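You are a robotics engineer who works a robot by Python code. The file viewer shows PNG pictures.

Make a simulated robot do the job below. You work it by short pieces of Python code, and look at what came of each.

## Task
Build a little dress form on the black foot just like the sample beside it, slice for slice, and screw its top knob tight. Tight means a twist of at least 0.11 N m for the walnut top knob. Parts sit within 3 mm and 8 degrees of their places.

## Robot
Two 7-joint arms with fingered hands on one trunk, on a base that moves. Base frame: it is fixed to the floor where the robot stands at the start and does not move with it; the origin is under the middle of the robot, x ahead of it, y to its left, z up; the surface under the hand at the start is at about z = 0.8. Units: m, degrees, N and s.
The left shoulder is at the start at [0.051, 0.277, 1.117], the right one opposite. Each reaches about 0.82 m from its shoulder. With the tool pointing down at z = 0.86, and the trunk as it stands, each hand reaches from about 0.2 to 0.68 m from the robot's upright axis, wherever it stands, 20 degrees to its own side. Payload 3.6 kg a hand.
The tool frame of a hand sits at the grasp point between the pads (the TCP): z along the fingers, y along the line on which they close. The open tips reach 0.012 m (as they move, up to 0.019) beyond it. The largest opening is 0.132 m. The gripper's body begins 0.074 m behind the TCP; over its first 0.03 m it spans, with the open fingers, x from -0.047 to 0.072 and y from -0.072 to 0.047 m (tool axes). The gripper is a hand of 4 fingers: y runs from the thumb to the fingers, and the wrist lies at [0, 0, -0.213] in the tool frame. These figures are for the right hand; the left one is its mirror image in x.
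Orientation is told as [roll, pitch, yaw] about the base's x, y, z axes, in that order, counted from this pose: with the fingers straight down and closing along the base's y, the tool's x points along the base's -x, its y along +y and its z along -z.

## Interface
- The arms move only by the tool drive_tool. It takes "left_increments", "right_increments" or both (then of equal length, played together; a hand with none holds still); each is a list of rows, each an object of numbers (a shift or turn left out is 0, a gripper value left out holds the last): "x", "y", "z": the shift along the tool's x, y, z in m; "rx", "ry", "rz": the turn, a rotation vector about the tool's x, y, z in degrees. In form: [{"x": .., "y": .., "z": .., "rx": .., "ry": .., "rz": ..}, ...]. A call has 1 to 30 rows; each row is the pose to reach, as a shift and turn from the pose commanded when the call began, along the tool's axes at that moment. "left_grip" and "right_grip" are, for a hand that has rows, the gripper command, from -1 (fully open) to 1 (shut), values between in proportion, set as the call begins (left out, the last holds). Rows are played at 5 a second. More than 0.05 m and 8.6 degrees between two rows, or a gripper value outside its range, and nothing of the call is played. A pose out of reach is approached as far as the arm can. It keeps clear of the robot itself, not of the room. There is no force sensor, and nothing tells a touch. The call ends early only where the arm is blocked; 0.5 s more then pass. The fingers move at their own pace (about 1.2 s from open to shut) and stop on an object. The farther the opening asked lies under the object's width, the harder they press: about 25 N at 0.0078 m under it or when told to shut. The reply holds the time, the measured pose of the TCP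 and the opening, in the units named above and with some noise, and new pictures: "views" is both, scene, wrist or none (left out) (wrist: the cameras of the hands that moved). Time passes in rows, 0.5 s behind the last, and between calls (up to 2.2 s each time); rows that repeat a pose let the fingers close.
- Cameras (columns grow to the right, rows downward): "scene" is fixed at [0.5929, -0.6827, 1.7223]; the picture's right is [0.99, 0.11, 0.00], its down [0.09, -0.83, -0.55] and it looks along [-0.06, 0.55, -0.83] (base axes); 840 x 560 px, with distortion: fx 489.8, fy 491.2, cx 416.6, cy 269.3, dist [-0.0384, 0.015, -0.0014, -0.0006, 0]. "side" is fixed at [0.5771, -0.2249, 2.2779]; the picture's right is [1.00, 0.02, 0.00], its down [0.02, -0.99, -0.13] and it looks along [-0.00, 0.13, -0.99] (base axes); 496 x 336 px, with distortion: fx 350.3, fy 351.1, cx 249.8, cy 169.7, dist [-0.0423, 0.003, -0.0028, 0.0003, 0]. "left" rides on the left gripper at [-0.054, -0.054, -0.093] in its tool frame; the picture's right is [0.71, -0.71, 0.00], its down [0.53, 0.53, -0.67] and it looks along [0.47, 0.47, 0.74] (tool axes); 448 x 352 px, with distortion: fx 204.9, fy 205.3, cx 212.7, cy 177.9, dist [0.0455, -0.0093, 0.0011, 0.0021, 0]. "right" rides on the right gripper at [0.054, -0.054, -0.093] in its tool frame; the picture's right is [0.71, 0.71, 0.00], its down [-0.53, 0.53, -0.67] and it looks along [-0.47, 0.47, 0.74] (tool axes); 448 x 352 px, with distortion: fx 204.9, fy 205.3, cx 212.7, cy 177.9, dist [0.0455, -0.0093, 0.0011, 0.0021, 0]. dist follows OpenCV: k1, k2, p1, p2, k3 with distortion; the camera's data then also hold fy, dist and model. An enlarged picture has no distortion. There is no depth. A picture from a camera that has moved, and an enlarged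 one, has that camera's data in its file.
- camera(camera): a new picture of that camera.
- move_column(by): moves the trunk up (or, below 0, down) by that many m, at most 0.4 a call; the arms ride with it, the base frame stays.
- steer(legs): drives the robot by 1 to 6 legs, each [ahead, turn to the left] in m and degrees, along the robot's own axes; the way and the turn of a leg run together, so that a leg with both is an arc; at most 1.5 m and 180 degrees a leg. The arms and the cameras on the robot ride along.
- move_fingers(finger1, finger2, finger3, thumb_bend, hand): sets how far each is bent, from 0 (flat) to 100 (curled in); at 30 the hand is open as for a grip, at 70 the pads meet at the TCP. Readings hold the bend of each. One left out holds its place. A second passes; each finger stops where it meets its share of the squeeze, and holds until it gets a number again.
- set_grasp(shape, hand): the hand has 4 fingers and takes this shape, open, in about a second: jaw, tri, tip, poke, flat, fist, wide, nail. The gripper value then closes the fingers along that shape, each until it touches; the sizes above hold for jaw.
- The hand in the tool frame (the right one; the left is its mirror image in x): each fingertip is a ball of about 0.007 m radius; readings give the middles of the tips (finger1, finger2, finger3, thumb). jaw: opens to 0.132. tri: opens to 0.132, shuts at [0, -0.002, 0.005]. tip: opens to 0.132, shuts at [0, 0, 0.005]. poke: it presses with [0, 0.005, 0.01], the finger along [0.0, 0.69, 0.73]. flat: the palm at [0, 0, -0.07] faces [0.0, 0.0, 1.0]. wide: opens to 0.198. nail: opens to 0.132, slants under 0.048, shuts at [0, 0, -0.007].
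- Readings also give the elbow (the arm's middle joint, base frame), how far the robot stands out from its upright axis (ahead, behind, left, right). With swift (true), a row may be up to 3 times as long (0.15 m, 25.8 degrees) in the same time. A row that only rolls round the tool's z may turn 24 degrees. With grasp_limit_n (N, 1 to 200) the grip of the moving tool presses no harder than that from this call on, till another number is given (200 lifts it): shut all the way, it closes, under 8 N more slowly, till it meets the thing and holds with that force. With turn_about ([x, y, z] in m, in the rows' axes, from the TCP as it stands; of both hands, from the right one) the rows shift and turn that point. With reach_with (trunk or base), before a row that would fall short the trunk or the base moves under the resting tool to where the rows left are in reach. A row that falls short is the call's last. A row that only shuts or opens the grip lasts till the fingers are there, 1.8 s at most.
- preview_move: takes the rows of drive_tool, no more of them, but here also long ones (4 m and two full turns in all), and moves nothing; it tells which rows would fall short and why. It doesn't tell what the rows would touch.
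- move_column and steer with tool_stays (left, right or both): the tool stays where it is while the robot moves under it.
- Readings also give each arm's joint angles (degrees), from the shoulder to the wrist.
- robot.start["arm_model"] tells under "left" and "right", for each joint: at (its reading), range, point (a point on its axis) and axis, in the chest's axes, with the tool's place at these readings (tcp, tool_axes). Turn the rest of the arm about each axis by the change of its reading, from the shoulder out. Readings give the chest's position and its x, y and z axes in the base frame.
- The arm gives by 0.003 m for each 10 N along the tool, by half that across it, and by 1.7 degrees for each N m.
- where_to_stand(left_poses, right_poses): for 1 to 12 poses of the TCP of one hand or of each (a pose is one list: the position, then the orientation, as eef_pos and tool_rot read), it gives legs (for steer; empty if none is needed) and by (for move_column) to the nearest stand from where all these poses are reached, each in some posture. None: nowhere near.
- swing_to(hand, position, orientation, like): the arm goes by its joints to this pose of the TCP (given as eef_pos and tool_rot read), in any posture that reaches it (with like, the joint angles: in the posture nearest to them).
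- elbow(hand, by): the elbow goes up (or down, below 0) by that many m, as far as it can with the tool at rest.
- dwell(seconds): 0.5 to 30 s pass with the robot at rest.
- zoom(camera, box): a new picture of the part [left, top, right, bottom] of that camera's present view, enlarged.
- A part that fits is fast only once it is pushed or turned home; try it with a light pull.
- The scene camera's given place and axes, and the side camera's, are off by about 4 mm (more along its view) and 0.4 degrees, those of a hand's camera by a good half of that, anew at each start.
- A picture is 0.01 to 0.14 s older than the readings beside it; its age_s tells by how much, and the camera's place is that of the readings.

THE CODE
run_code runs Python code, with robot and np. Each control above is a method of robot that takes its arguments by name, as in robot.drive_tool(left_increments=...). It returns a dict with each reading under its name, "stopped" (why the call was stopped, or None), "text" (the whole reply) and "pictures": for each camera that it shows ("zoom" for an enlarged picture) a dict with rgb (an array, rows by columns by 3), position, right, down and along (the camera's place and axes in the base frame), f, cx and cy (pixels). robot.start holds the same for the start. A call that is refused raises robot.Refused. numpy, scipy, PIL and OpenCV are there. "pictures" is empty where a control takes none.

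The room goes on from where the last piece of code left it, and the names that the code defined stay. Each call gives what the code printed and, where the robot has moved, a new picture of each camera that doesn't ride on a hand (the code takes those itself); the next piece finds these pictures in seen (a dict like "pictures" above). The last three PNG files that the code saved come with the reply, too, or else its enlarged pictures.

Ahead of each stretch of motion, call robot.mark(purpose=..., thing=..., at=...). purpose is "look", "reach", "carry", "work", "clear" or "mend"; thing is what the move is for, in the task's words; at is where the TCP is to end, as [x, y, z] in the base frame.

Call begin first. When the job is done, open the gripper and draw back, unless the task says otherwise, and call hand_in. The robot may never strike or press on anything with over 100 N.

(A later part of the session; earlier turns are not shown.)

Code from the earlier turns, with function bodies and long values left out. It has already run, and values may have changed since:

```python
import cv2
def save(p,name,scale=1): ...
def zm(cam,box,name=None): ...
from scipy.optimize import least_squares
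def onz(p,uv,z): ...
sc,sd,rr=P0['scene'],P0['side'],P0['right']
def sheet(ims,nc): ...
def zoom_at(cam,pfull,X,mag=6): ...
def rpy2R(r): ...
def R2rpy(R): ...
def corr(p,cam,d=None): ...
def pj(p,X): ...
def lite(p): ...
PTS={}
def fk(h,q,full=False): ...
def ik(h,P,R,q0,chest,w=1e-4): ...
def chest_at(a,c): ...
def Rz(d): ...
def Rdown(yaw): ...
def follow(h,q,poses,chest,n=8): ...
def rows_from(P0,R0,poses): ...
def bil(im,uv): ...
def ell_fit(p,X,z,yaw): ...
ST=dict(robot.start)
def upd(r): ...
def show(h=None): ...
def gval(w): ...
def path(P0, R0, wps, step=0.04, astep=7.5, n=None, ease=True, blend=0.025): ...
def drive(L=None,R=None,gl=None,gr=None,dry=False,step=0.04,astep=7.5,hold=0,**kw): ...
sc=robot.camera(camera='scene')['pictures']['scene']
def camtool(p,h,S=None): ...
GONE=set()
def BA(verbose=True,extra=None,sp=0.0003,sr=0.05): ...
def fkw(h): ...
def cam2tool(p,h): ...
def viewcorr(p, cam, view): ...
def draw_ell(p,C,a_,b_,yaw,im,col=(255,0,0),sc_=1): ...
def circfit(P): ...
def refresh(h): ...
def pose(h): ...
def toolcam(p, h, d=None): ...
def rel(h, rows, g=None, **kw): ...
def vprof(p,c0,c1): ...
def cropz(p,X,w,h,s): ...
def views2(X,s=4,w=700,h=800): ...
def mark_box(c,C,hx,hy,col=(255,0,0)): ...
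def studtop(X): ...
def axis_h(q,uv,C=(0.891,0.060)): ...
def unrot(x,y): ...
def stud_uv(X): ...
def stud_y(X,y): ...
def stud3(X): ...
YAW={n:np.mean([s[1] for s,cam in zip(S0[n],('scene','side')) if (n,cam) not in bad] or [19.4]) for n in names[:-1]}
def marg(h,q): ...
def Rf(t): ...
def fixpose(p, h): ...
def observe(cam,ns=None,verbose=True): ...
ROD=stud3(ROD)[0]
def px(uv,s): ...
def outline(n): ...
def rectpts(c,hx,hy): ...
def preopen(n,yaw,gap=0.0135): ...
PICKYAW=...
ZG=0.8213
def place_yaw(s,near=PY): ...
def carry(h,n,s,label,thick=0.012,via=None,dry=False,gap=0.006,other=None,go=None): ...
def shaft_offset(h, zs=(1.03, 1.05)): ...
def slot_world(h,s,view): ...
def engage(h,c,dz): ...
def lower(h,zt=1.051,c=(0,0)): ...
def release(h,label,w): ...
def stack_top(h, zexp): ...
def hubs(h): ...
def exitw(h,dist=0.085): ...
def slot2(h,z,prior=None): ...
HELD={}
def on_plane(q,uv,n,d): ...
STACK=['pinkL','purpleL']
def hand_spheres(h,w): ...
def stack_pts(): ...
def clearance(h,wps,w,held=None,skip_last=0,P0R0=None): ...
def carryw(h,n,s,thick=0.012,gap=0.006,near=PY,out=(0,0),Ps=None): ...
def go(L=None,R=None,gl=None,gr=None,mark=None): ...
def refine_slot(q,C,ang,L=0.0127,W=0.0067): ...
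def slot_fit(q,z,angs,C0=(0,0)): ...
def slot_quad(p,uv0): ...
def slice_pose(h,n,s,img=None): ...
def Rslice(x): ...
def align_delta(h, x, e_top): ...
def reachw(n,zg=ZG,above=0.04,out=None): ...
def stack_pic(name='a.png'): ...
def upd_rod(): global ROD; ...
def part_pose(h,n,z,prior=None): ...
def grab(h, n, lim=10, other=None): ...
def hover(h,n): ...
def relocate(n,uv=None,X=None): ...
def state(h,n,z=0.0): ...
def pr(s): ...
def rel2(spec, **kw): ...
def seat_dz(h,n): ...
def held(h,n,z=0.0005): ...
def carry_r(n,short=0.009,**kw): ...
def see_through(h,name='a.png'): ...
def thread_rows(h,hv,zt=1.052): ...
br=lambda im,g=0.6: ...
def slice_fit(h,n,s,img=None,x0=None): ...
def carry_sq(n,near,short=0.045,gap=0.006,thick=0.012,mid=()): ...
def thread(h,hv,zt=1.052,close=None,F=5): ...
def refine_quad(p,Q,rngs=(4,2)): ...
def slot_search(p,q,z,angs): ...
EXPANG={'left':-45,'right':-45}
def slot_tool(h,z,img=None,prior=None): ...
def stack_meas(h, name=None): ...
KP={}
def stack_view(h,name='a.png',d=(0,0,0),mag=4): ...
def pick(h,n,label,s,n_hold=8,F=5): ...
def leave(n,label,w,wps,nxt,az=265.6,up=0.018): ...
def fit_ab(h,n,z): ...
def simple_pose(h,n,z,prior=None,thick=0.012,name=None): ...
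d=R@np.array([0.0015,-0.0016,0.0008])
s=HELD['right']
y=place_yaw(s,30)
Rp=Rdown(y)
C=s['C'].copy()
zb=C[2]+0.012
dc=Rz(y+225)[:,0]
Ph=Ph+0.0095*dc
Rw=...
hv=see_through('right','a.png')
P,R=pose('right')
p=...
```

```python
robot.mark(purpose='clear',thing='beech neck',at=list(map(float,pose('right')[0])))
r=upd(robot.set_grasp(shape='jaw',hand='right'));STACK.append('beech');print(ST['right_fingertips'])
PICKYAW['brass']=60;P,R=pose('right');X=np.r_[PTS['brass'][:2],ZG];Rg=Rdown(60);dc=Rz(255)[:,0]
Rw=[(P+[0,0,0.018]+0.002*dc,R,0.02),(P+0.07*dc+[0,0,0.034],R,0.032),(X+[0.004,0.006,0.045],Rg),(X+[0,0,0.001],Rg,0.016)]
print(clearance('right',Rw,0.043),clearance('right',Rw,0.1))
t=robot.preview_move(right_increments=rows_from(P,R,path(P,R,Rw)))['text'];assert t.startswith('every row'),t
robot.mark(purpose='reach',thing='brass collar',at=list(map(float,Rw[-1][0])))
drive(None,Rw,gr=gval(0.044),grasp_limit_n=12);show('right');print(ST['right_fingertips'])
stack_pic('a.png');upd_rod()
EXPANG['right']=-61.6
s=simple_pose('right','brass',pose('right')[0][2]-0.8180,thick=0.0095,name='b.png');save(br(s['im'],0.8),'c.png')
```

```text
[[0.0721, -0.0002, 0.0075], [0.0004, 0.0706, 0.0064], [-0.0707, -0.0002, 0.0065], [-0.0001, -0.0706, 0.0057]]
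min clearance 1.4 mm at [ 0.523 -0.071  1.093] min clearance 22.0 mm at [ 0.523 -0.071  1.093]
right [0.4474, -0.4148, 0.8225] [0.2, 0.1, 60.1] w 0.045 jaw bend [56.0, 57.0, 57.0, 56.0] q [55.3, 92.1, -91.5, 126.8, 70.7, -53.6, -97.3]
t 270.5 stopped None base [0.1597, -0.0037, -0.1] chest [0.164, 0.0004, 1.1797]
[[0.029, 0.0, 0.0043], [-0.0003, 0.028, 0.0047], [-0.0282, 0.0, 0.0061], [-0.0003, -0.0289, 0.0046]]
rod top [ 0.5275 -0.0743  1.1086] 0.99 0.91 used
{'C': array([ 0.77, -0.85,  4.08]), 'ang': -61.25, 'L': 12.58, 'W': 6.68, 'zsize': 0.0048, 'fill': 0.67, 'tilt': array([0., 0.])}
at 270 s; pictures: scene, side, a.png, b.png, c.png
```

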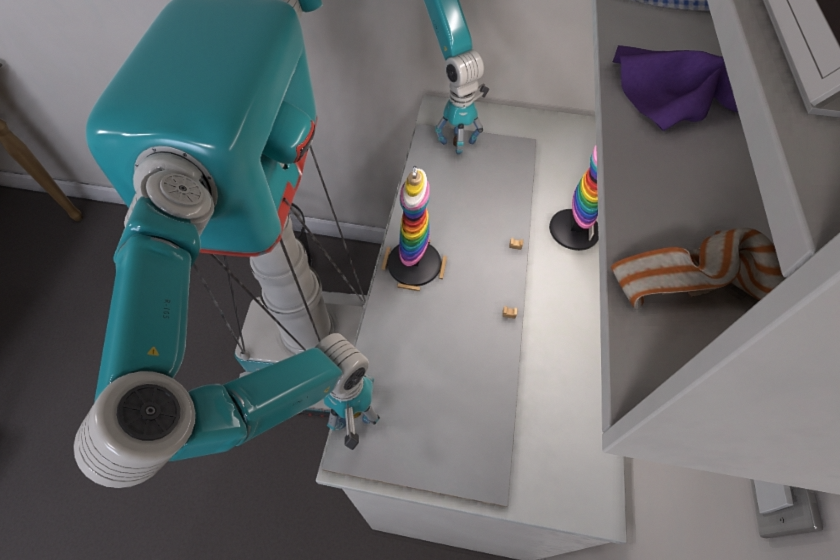

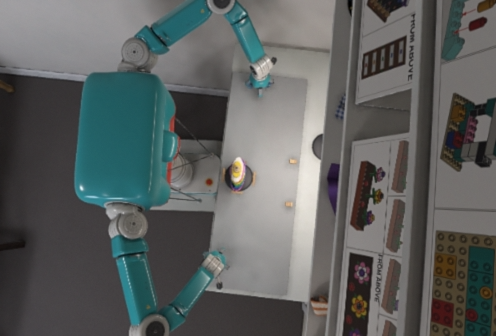

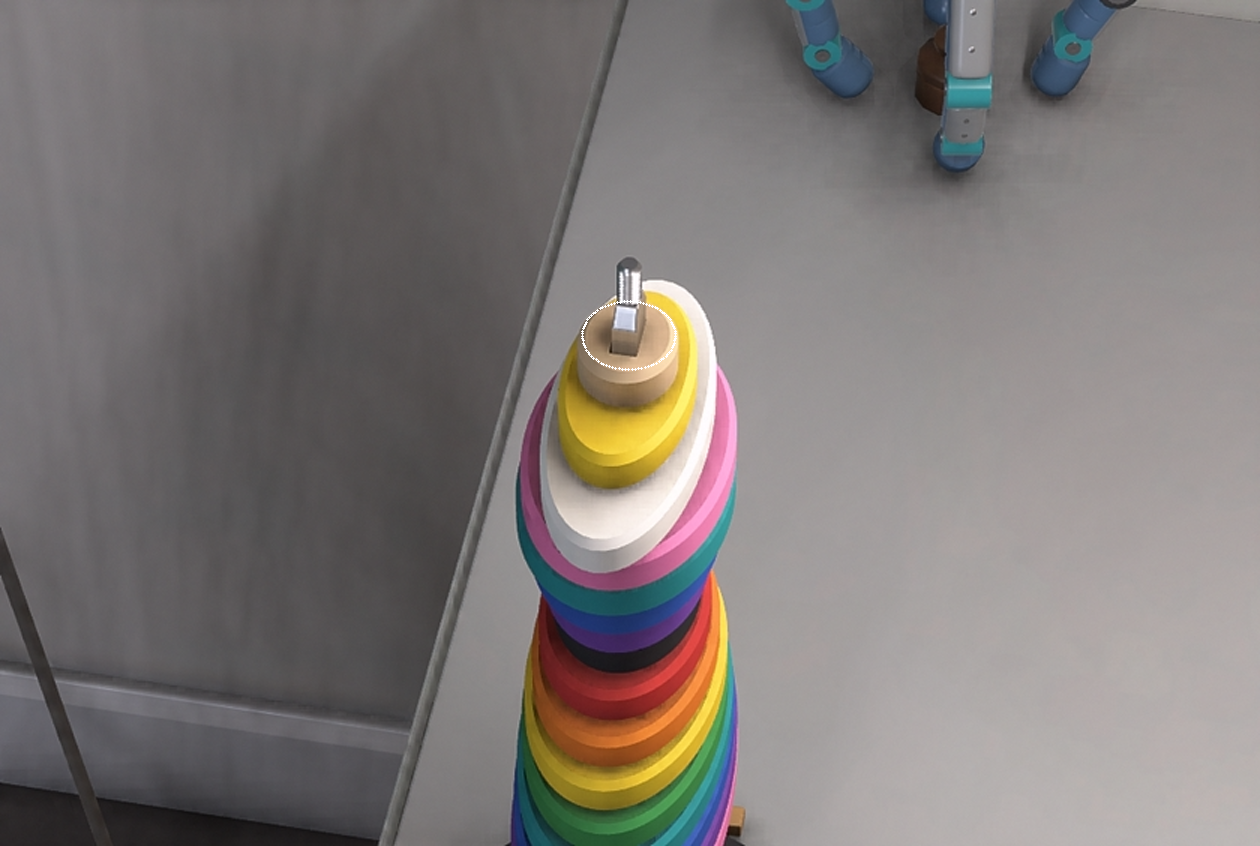

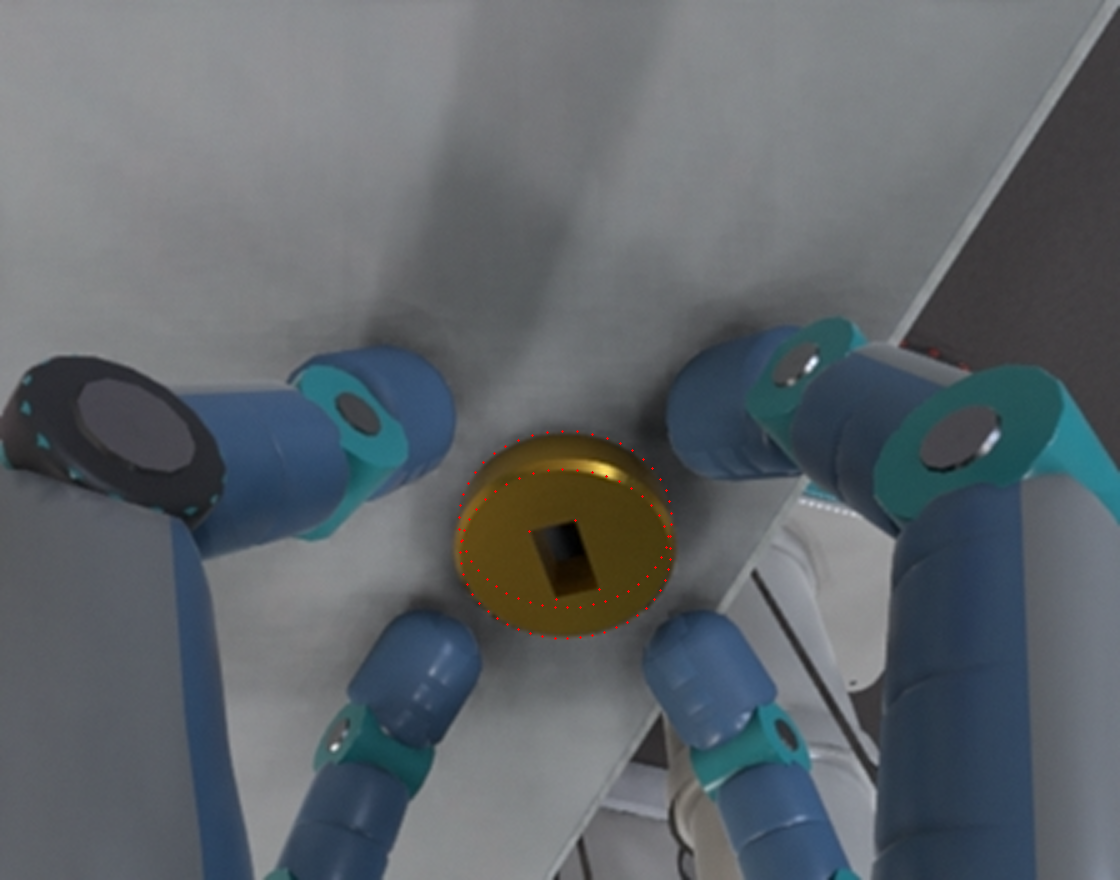

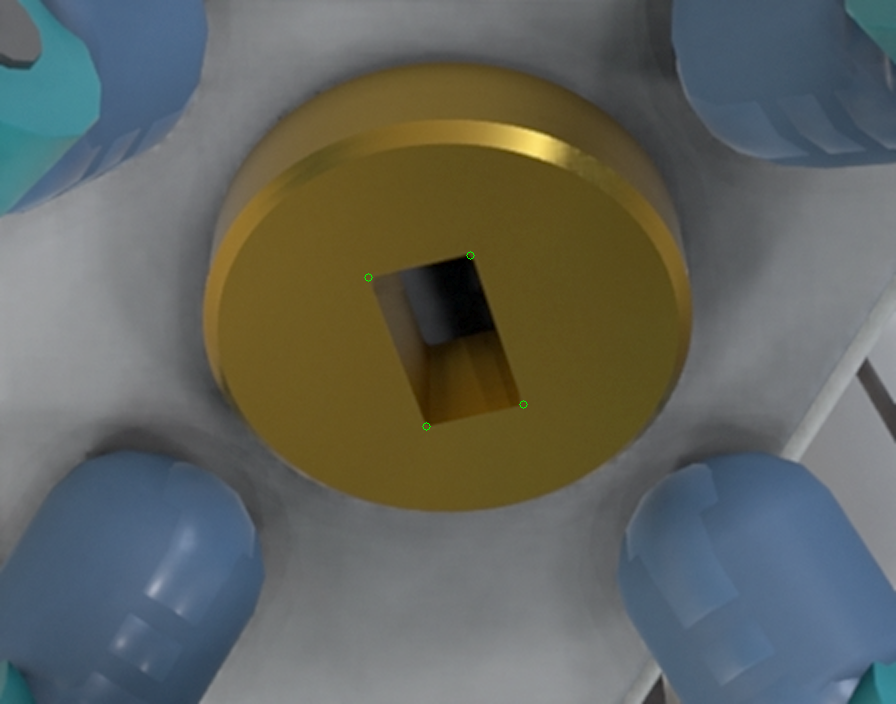

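```python
q=s['q']
for z in (0.0035,0.0045,0.0055):
    T=onz(q,np.array([[427,426]])/2,z)[0]
    zs=np.arange(z+0.005,z+0.014,0.0001);B=np.array([onz(q,np.array([[428,344]])/2,zz)[0] for zz in zs]);i=np.argmin(np.linalg.norm(B[:,:2]-T[:2],axis=1))
    e=onz(q,np.array([[204,315],[692,312]])/2,z+0.001);print(z,'thick',zs[i]-z,'mat z_tool',zs[i],'dia',np.linalg.norm(e[0]-e[1]))
print(pose('right')[0][2]-0.8085)
```

```text
0.0035 thick 0.009099999999999976 mat z_tool 0.012599999999999976 dia 0.03137376933281915
0.0045 thick 0.009099999999999976 mat z_tool 0.013599999999999975 dia 0.03170092527709651
0.0055 thick 0.009199999999999974 mat z_tool 0.014699999999999974 dia 0.03202808122137386
0.013576191302478335
at 270 s; pictures: none, as the robot has not moved
```

```python
P,R=pose('right');d=R@np.array([0.0008,-0.0002,0.002])
robot.mark(purpose='reach',thing='brass collar',at=list(map(float,P+d)))
rel2({'right':([(d,)]*8,1)},grasp_limit_n=5);print(ST['right_fingertips'],pose('right')[0],ST['right_grip_width'])
s=simple_pose('right','brass',0.003,thick=0.009,name='a.png')
robot.mark(purpose='carry',thing='brass collar',at=list(map(float,P+[0.004,0,0.015])))
rel2({'right':([([0,0,0.005],),([0.002,0,0.011],),([0.004,0,0.017],)],None)});print(ST['right_fingertips'])
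s=simple_pose('right','brass',0.003,thick=0.009,name='b.png');HELD['right']=s;GONE.add('brass')
```

```text
[[0.0218, -0.0002, 0.0047], [-0.0002, 0.0207, 0.0053], [-0.0206, 0.0005, 0.0042], [-0.0001, -0.0198, 0.005]] [ 0.4467 -0.4148  0.8218] 0.03
{'C': array([ 0.62, -1.15,  3.  ]), 'ang': -60.74, 'L': 12.53, 'W': 6.66, 'zsize': 0.004, 'fill': 0.67, 'tilt': array([0., 0.])}
[[0.0218, -0.0002, 0.0047], [-0.0002, 0.0207, 0.0053], [-0.0206, 0.0005, 0.0042], [-0.0001, -0.0198, 0.005]]
{'C': array([ 0.72, -1.21,  3.  ]), 'ang': -60.61, 'L': 12.69, 'W': 6.77, 'zsize': 0.0027, 'fill': 0.54, 'tilt': array([0., 0.])}
at 273 s; pictures: scene, side, a.png, b.png
```

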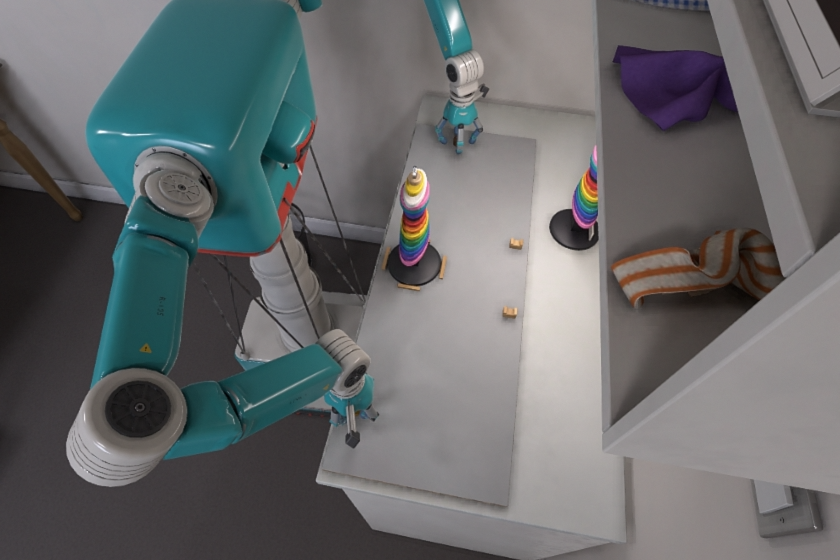

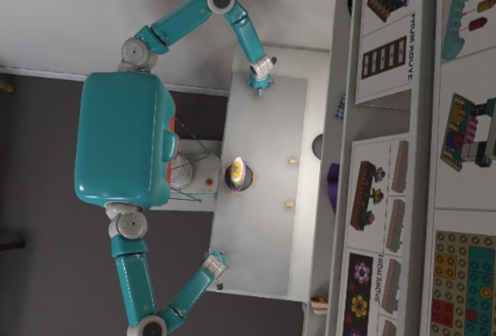

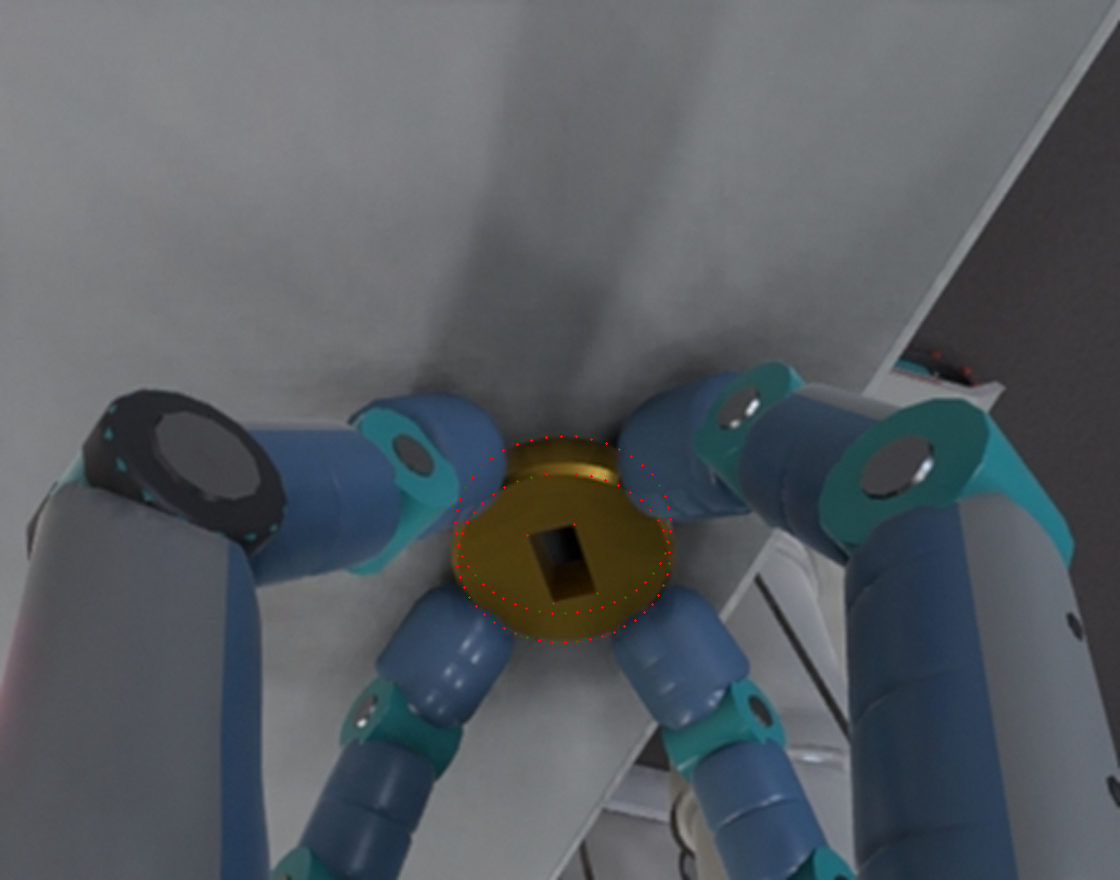

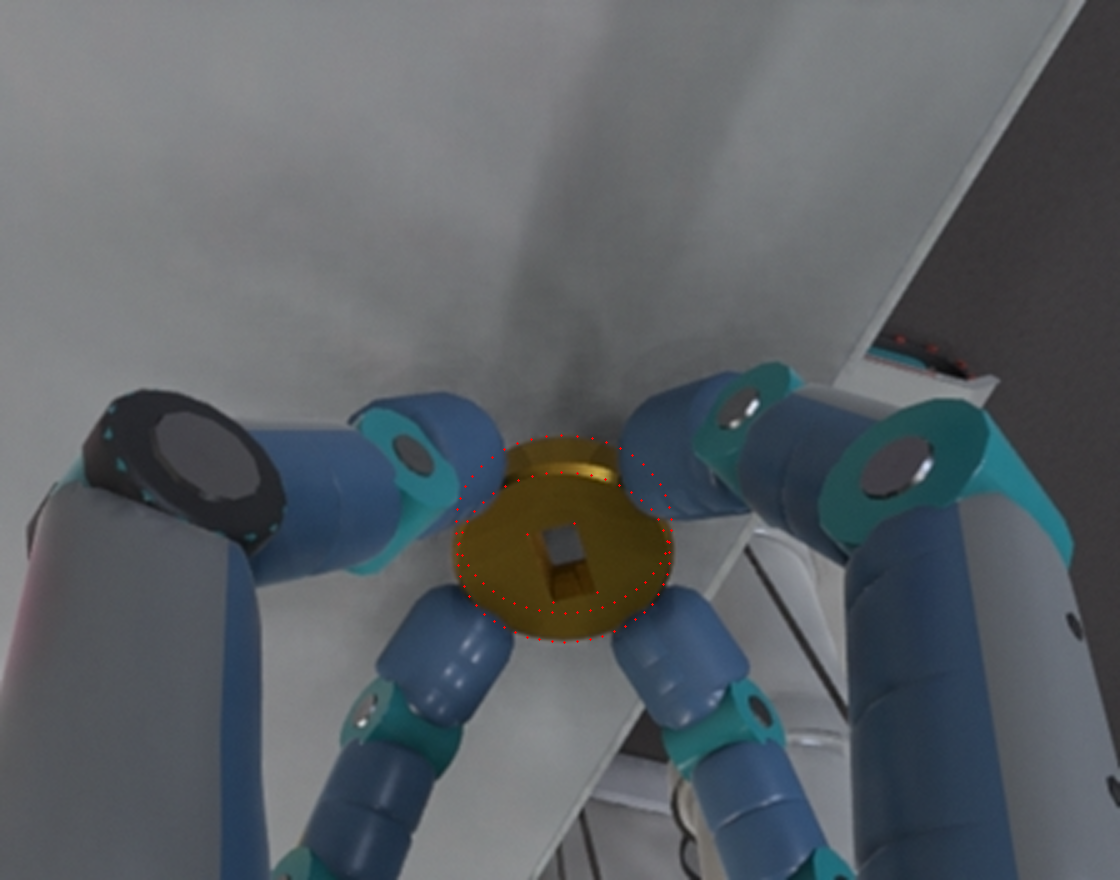

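```python
s=slot_tool('right',0.0035);s['x']=np.r_[s['C'],0,0,s['ang']];HELD['right']=s;pr(s)
P,R=pose('right');y=place_yaw(s,30);Rp=Rdown(y);C=s['C'].copy();zb=C[2]+0.009;C[2]=0
Ph=ROD-Rp@C+[0,0,zb+0.007];dc=Rz(y+225)[:,0];Ph=Ph+0.0085*dc
Rw=[(np.array([0.515,-0.345,0.895]),Rdown(52),0.034),(Ph+[0.012,-0.095,-0.004],Rdown(y+5),0.036),(Ph+[0.0,-0.022,0.010],Rp,0.03),(Ph,Rp,0.016)]
print(y,Ph,clearance('right',Rw,0.03))
go(R=Rw,mark=('carry','brass collar',Ph));print(ST['right_fingertips'])
HELD['right']=simple_pose('right','brass',0.0035,prior=-61,thick=0.009,name='b.png')
hv=see_through('right','a.png');P,R=pose('right');print((P+R@HELD['right']['C']-ROD)*1000)
```

```text
{'C': array([ 0.44, -0.94,  3.5 ]), 'ang': -60.62, 'L': 12.77, 'W': 6.78, 'zsize': 0.0028, 'fill': 0.55}
24.979999999999997 [ 0.5246 -0.0812  1.1281] min clearance 12.8 mm at [ 0.525 -0.089  1.131]
left [0.6018, 0.3232, 0.8226] [-0.3, 0.2, 95.9] w 0.0551 jaw bend [53.0, 53.0, 53.0, 54.0] q [92.7, 58.8, -125.0, 99.7, -82.4, 41.8, 57.1]
right [0.5235, -0.0808, 1.1277] [-0.1, -0.2, 24.9] w 0.0299 jaw bend [62.0, 62.0, 62.0, 61.0] q [106.6, 45.5, -72.5, 108.6, 112.8, -91.3, -28.5]
t 277.0 stopped None base [0.1597, -0.0037, -0.1] chest [0.1641, 0.0011, 1.1813]
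[[0.0198, -0.0004, 0.0056], [-0.0002, 0.0207, 0.0053], [-0.0206, 0.0005, 0.0042], [-0.0001, -0.0198, 0.005]]
{'C': array([ 0.34, -1.07,  3.5 ]), 'ang': -60.62, 'L': 12.78, 'W': 6.85, 'zsize': 0.0024, 'fill': 0.56, 'tilt': array([0., 0.])}
stud vs readings (ex,ey) mm -0.76 -0.42 score 0.26
turn [0.  0.  0.1] shift [3.21 7.23 0.  ]
[-3.9945 -7.5883 15.0627]
at 277 s; pictures: scene, side, b.png, a.png
```

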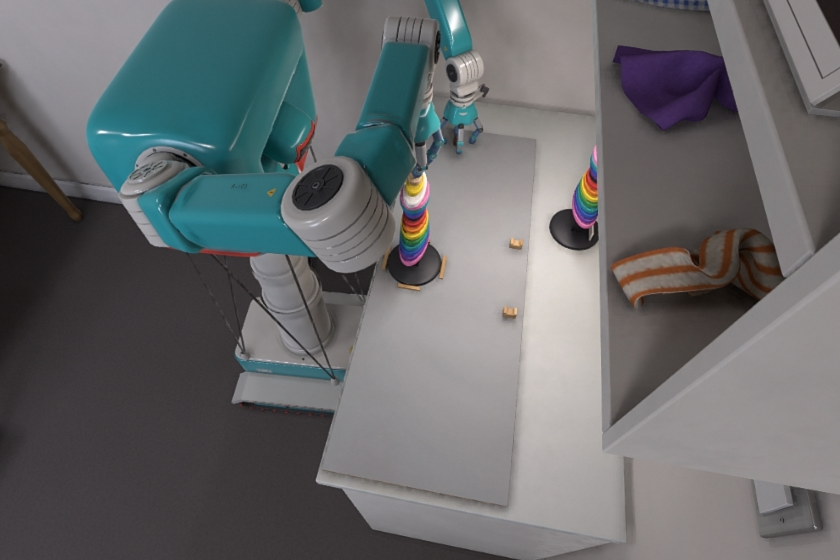

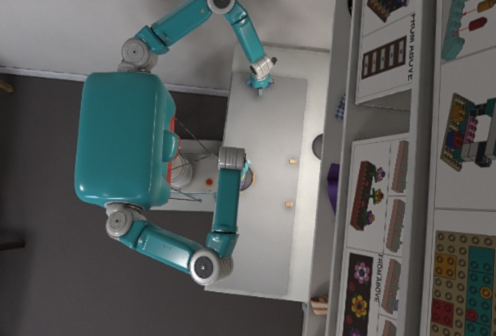

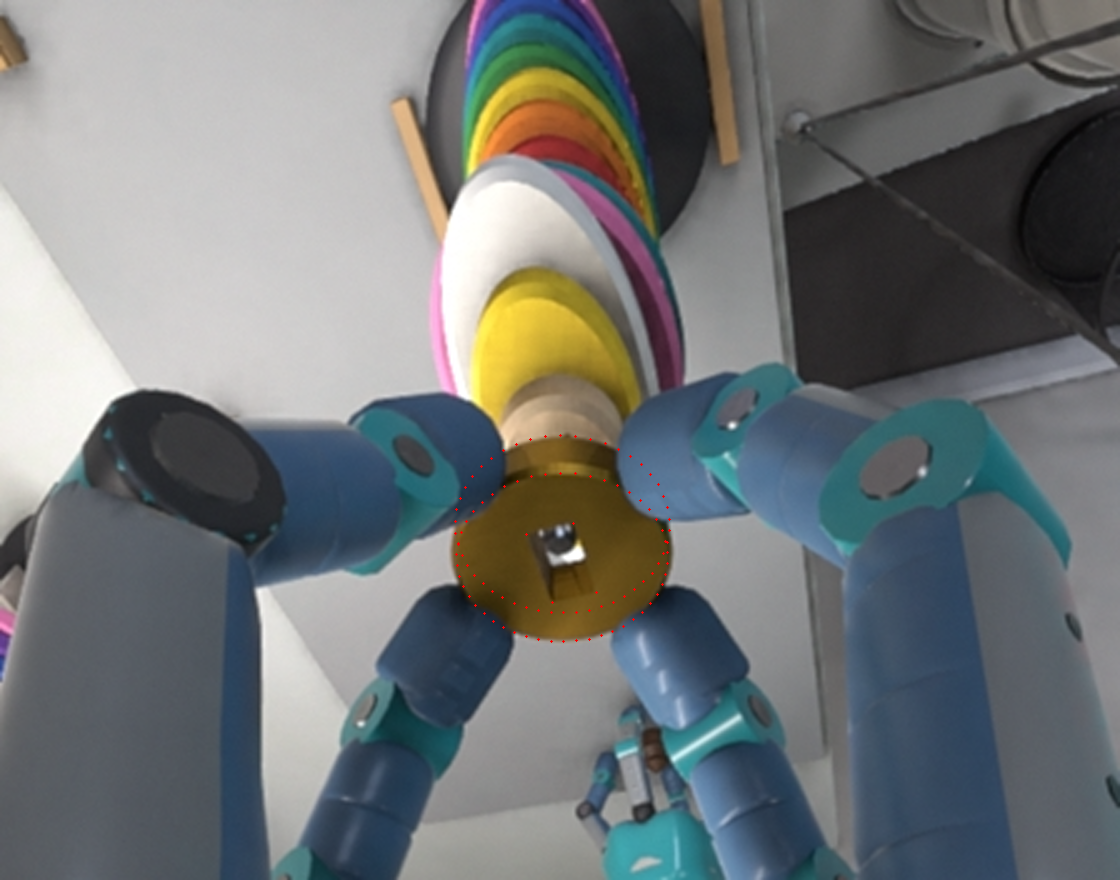

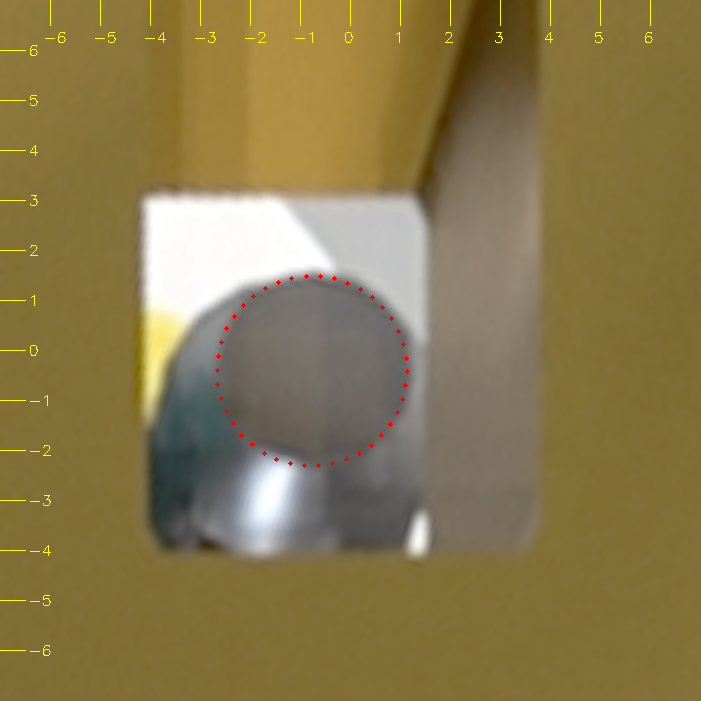

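```python
HVB=hv
pf=toolcam(robot.camera(camera='left')['pictures']['left'],'left');p=zoom_at('left',pf,[0,0,0],4.5);q=toolcam(p,'left');KQ=q
save(br(cv2.resize(p['rgb'],None,fx=2.5,fy=2.5,interpolation=cv2.INTER_CUBIC),0.55),'a.png');print(pose('left')[0],ST['left_fingertips'])
Xs=np.array([0.890,0.063,1.09]);
for cam,pf in (('right',None),):
    pass
```

```text
[0.602 0.322 0.823] [[-0.0351, 0.0004, 0.0052], [0.0, 0.0352, 0.005], [0.0353, 0.0002, 0.0068], [0.0002, -0.0337, 0.006]]
at 277 s; pictures: a.png
```

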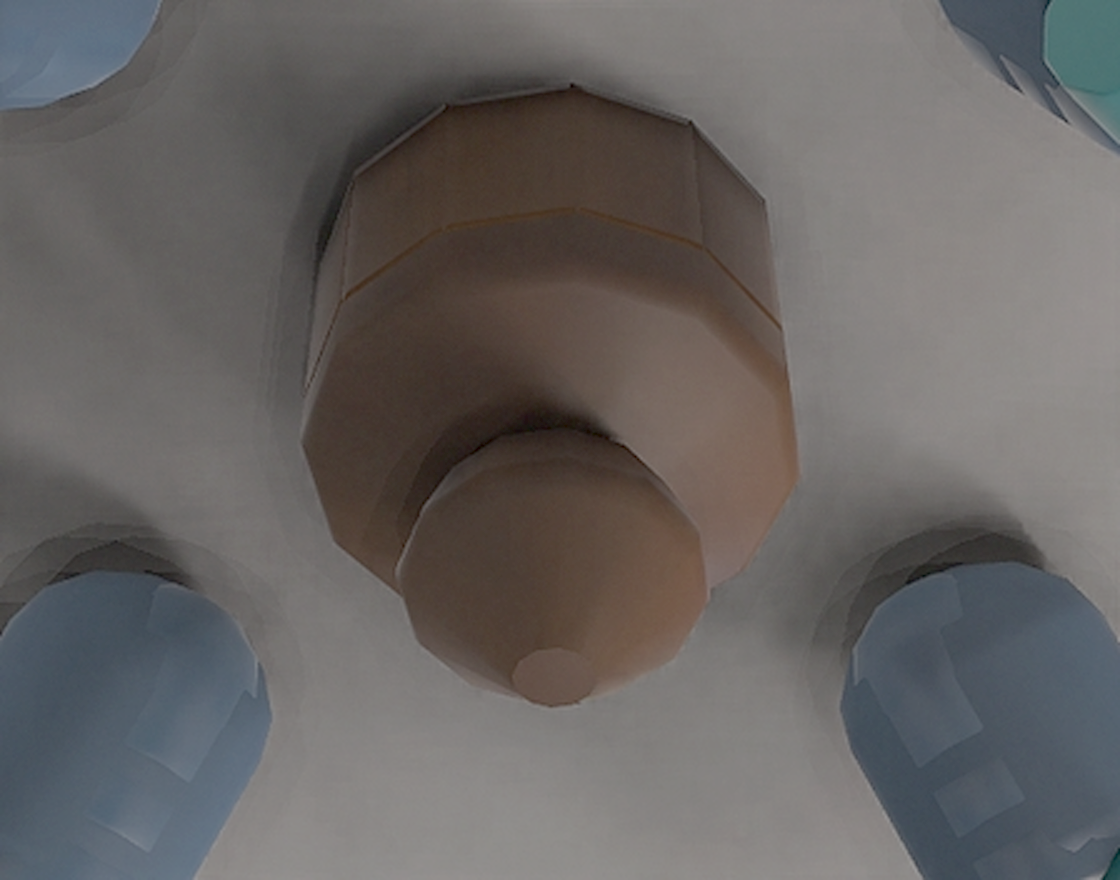

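```python
KB=np.array([(354,175),(445,104),(573,85),(692,121),(766,200)]);KR=np.array([(343,299),(440,230),(579,208),(704,246),(781,325)]);KT=np.array([(553,677)]);KS=np.array([(302,443),(799,474)])
zb=0.0140
def kres(x):
    cx,cy,a0,r,h1,ht,h2=x;out=[]
    an=np.radians(a0+30*np.arange(-2,3));V=np.c_[cx+r*np.cos(an),cy+r*np.sin(an)]
    out.append(pj(KQ,np.c_[V,np.full(5,zb)])*2.5-KB);out.append(pj(KQ,np.c_[V,np.full(5,zb-h1)])*2.5-KR);out.append(pj(KQ,[[cx,cy,zb-ht]])*2.5-KT)
    an=np.radians(a0+np.array([-90,90]));out.append(0.3*(pj(KQ,np.c_[cx+r*np.cos(an),cy+r*np.sin(an),np.full(2,zb-h2)])*2.5-KS))
    return np.vstack(out).ravel()
r=least_squares(kres,[0,0,228,0.0133,0.009,0.031,0.013],x_scale=[1e-3,1e-3,1,1e-3,1e-3,1e-3,1e-3]);print(r.x,np.abs(r.fun).max())
```

```text
[  0.0002   0.0005 229.8053   0.013    0.0114   0.0307   0.0151] 4.546141443907686
at 277 s; pictures: none, as the robot has not moved
```

```python
Pl,Rl=pose('left');dl=Rl@np.array([0.0002,0.0005,0.0003])
robot.mark(purpose='carry',thing='brass collar',at=[float(ROD[0]),float(ROD[1]),1.099])
rows=thread_rows('right',HVB,1.099)
rel2({'right':(rows+[rows[-1]]*1,None),'left':([(dl,[0,0,-4.8])],1)},grasp_limit_n=5);show();print(ST['left_fingertips'])
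p=zm('right',[130,80,294,240]);save(cv2.resize(p['rgb'],None,fx=2.5,fy=2.5,interpolation=cv2.INTER_CUBIC),'a.png')
p=zm('left',[130,80,294,240]);save(br(cv2.resize(p['rgb'],None,fx=2.5,fy=2.5,interpolation=cv2.INTER_CUBIC)),'b.png')
```

```text
left [0.6018, 0.3228, 0.8226] [-0.2, 0.2, 91.4] w 0.021 jaw bend [64.0, 62.0, 64.0, 64.0] q [92.4, 58.9, -124.6, 99.7, -82.5, 42.1, 52.8]
right [0.5268, -0.0737, 1.1] [0.0, -0.1, 25.1] w 0.0299 jaw bend [62.0, 62.0, 62.0, 61.0] q [104.1, 43.8, -74.0, 109.4, 109.5, -89.0, -27.4]
t 278.8 stopped None base [0.1597, -0.0037, -0.1] chest [0.1641, 0.0012, 1.1813]
[[-0.0185, 0.0011, 0.0051], [-0.0002, 0.0205, 0.0048], [0.0174, 0.0005, 0.0051], [-0.0007, -0.0157, 0.0043]]
at 279 s; pictures: scene, side, a.png, b.png
```

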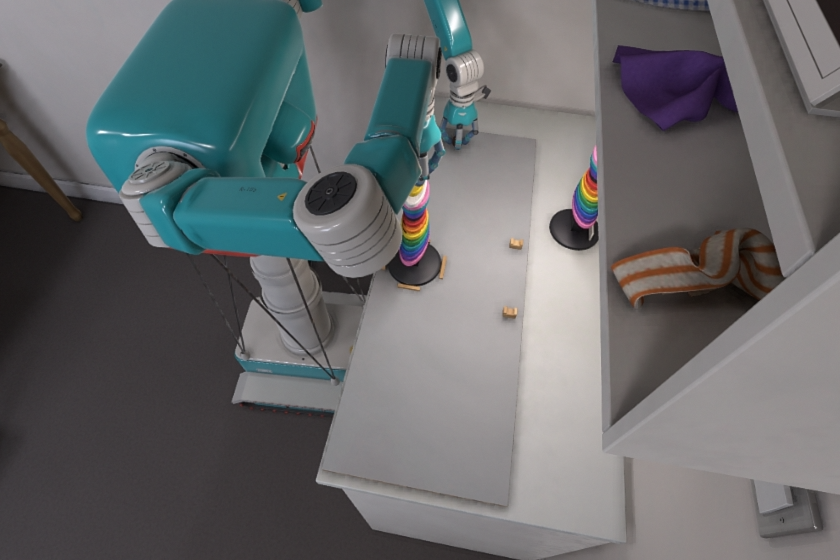

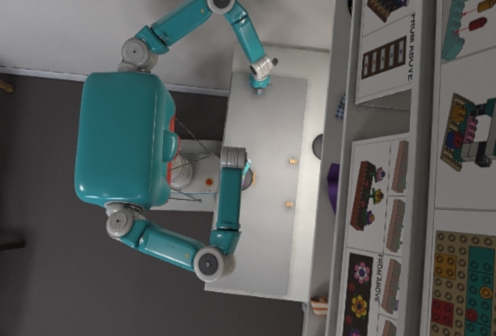

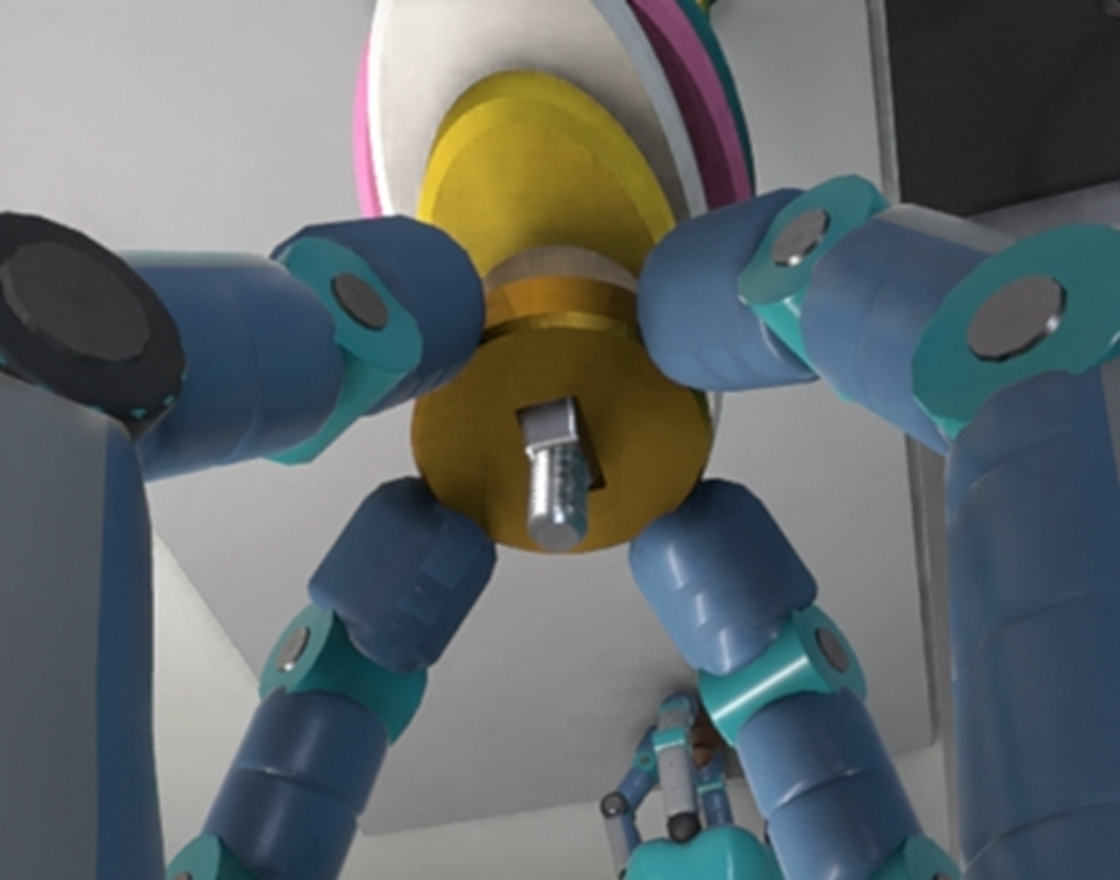

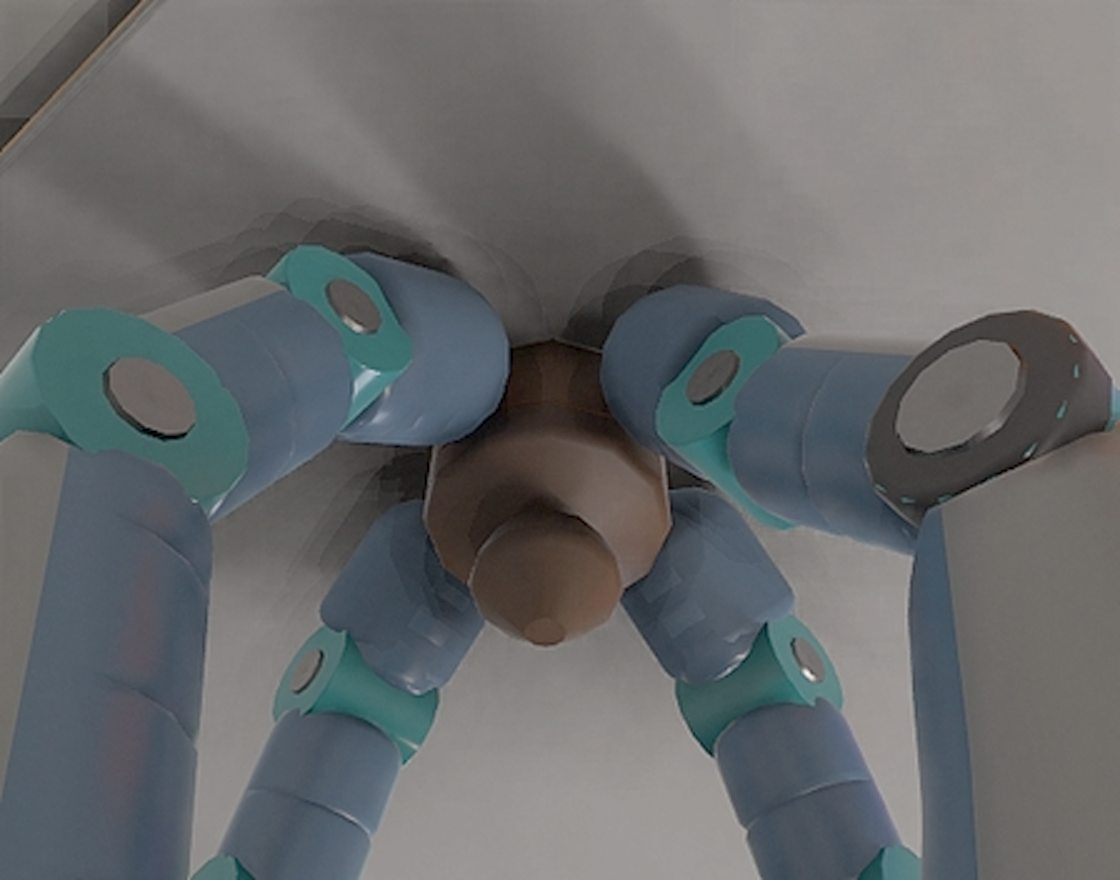

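```python
robot.mark(purpose='clear',thing='brass collar',at=list(map(float,pose('right')[0])))
rel2({'right':([([0,0,0],)]*3,gval(0.07)),'left':([([0,0,0],),([0,0,0.007],),([0,0,0.015],)],None)});STACK.append('brass');show();print(ST['left_fingertips'])
p=zm('right',[130,80,294,240]);save(cv2.resize(p['rgb'],None,fx=2.5,fy=2.5,interpolation=cv2.INTER_CUBIC),'a.png')
pf=toolcam(robot.camera(camera='left')['pictures']['left'],'left');p=zoom_at('left',pf,[0,0,0],4.5);KQ=toolcam(p,'left')
save(br(cv2.resize(p['rgb'],None,fx=2.5,fy=2.5,interpolation=cv2.INTER_CUBIC),0.55),'b.png')
```

```text
left [0.603, 0.3231, 0.8392] [-0.2, 0.2, 91.3] w 0.0204 jaw bend [64.0, 62.0, 64.0, 65.0] q [94.2, 60.3, -124.2, 101.1, -81.7, 43.7, 52.4]
right [0.5268, -0.0738, 1.0996] [0.0, -0.1, 25.1] w 0.0693 jaw bend [49.0, 49.0, 49.0, 49.0] q [104.1, 43.8, -74.0, 109.4, 109.4, -89.0, -27.4]
t 280.8 stopped None base [0.1597, -0.0037, -0.1] chest [0.1641, 0.0011, 1.1813]
[[-0.0185, 0.0011, 0.0051], [-0.0002, 0.0205, 0.0048], [0.0174, 0.0005, 0.0051], [-0.0007, -0.0157, 0.0043]]
at 281 s; pictures: scene, side, a.png, b.png
```

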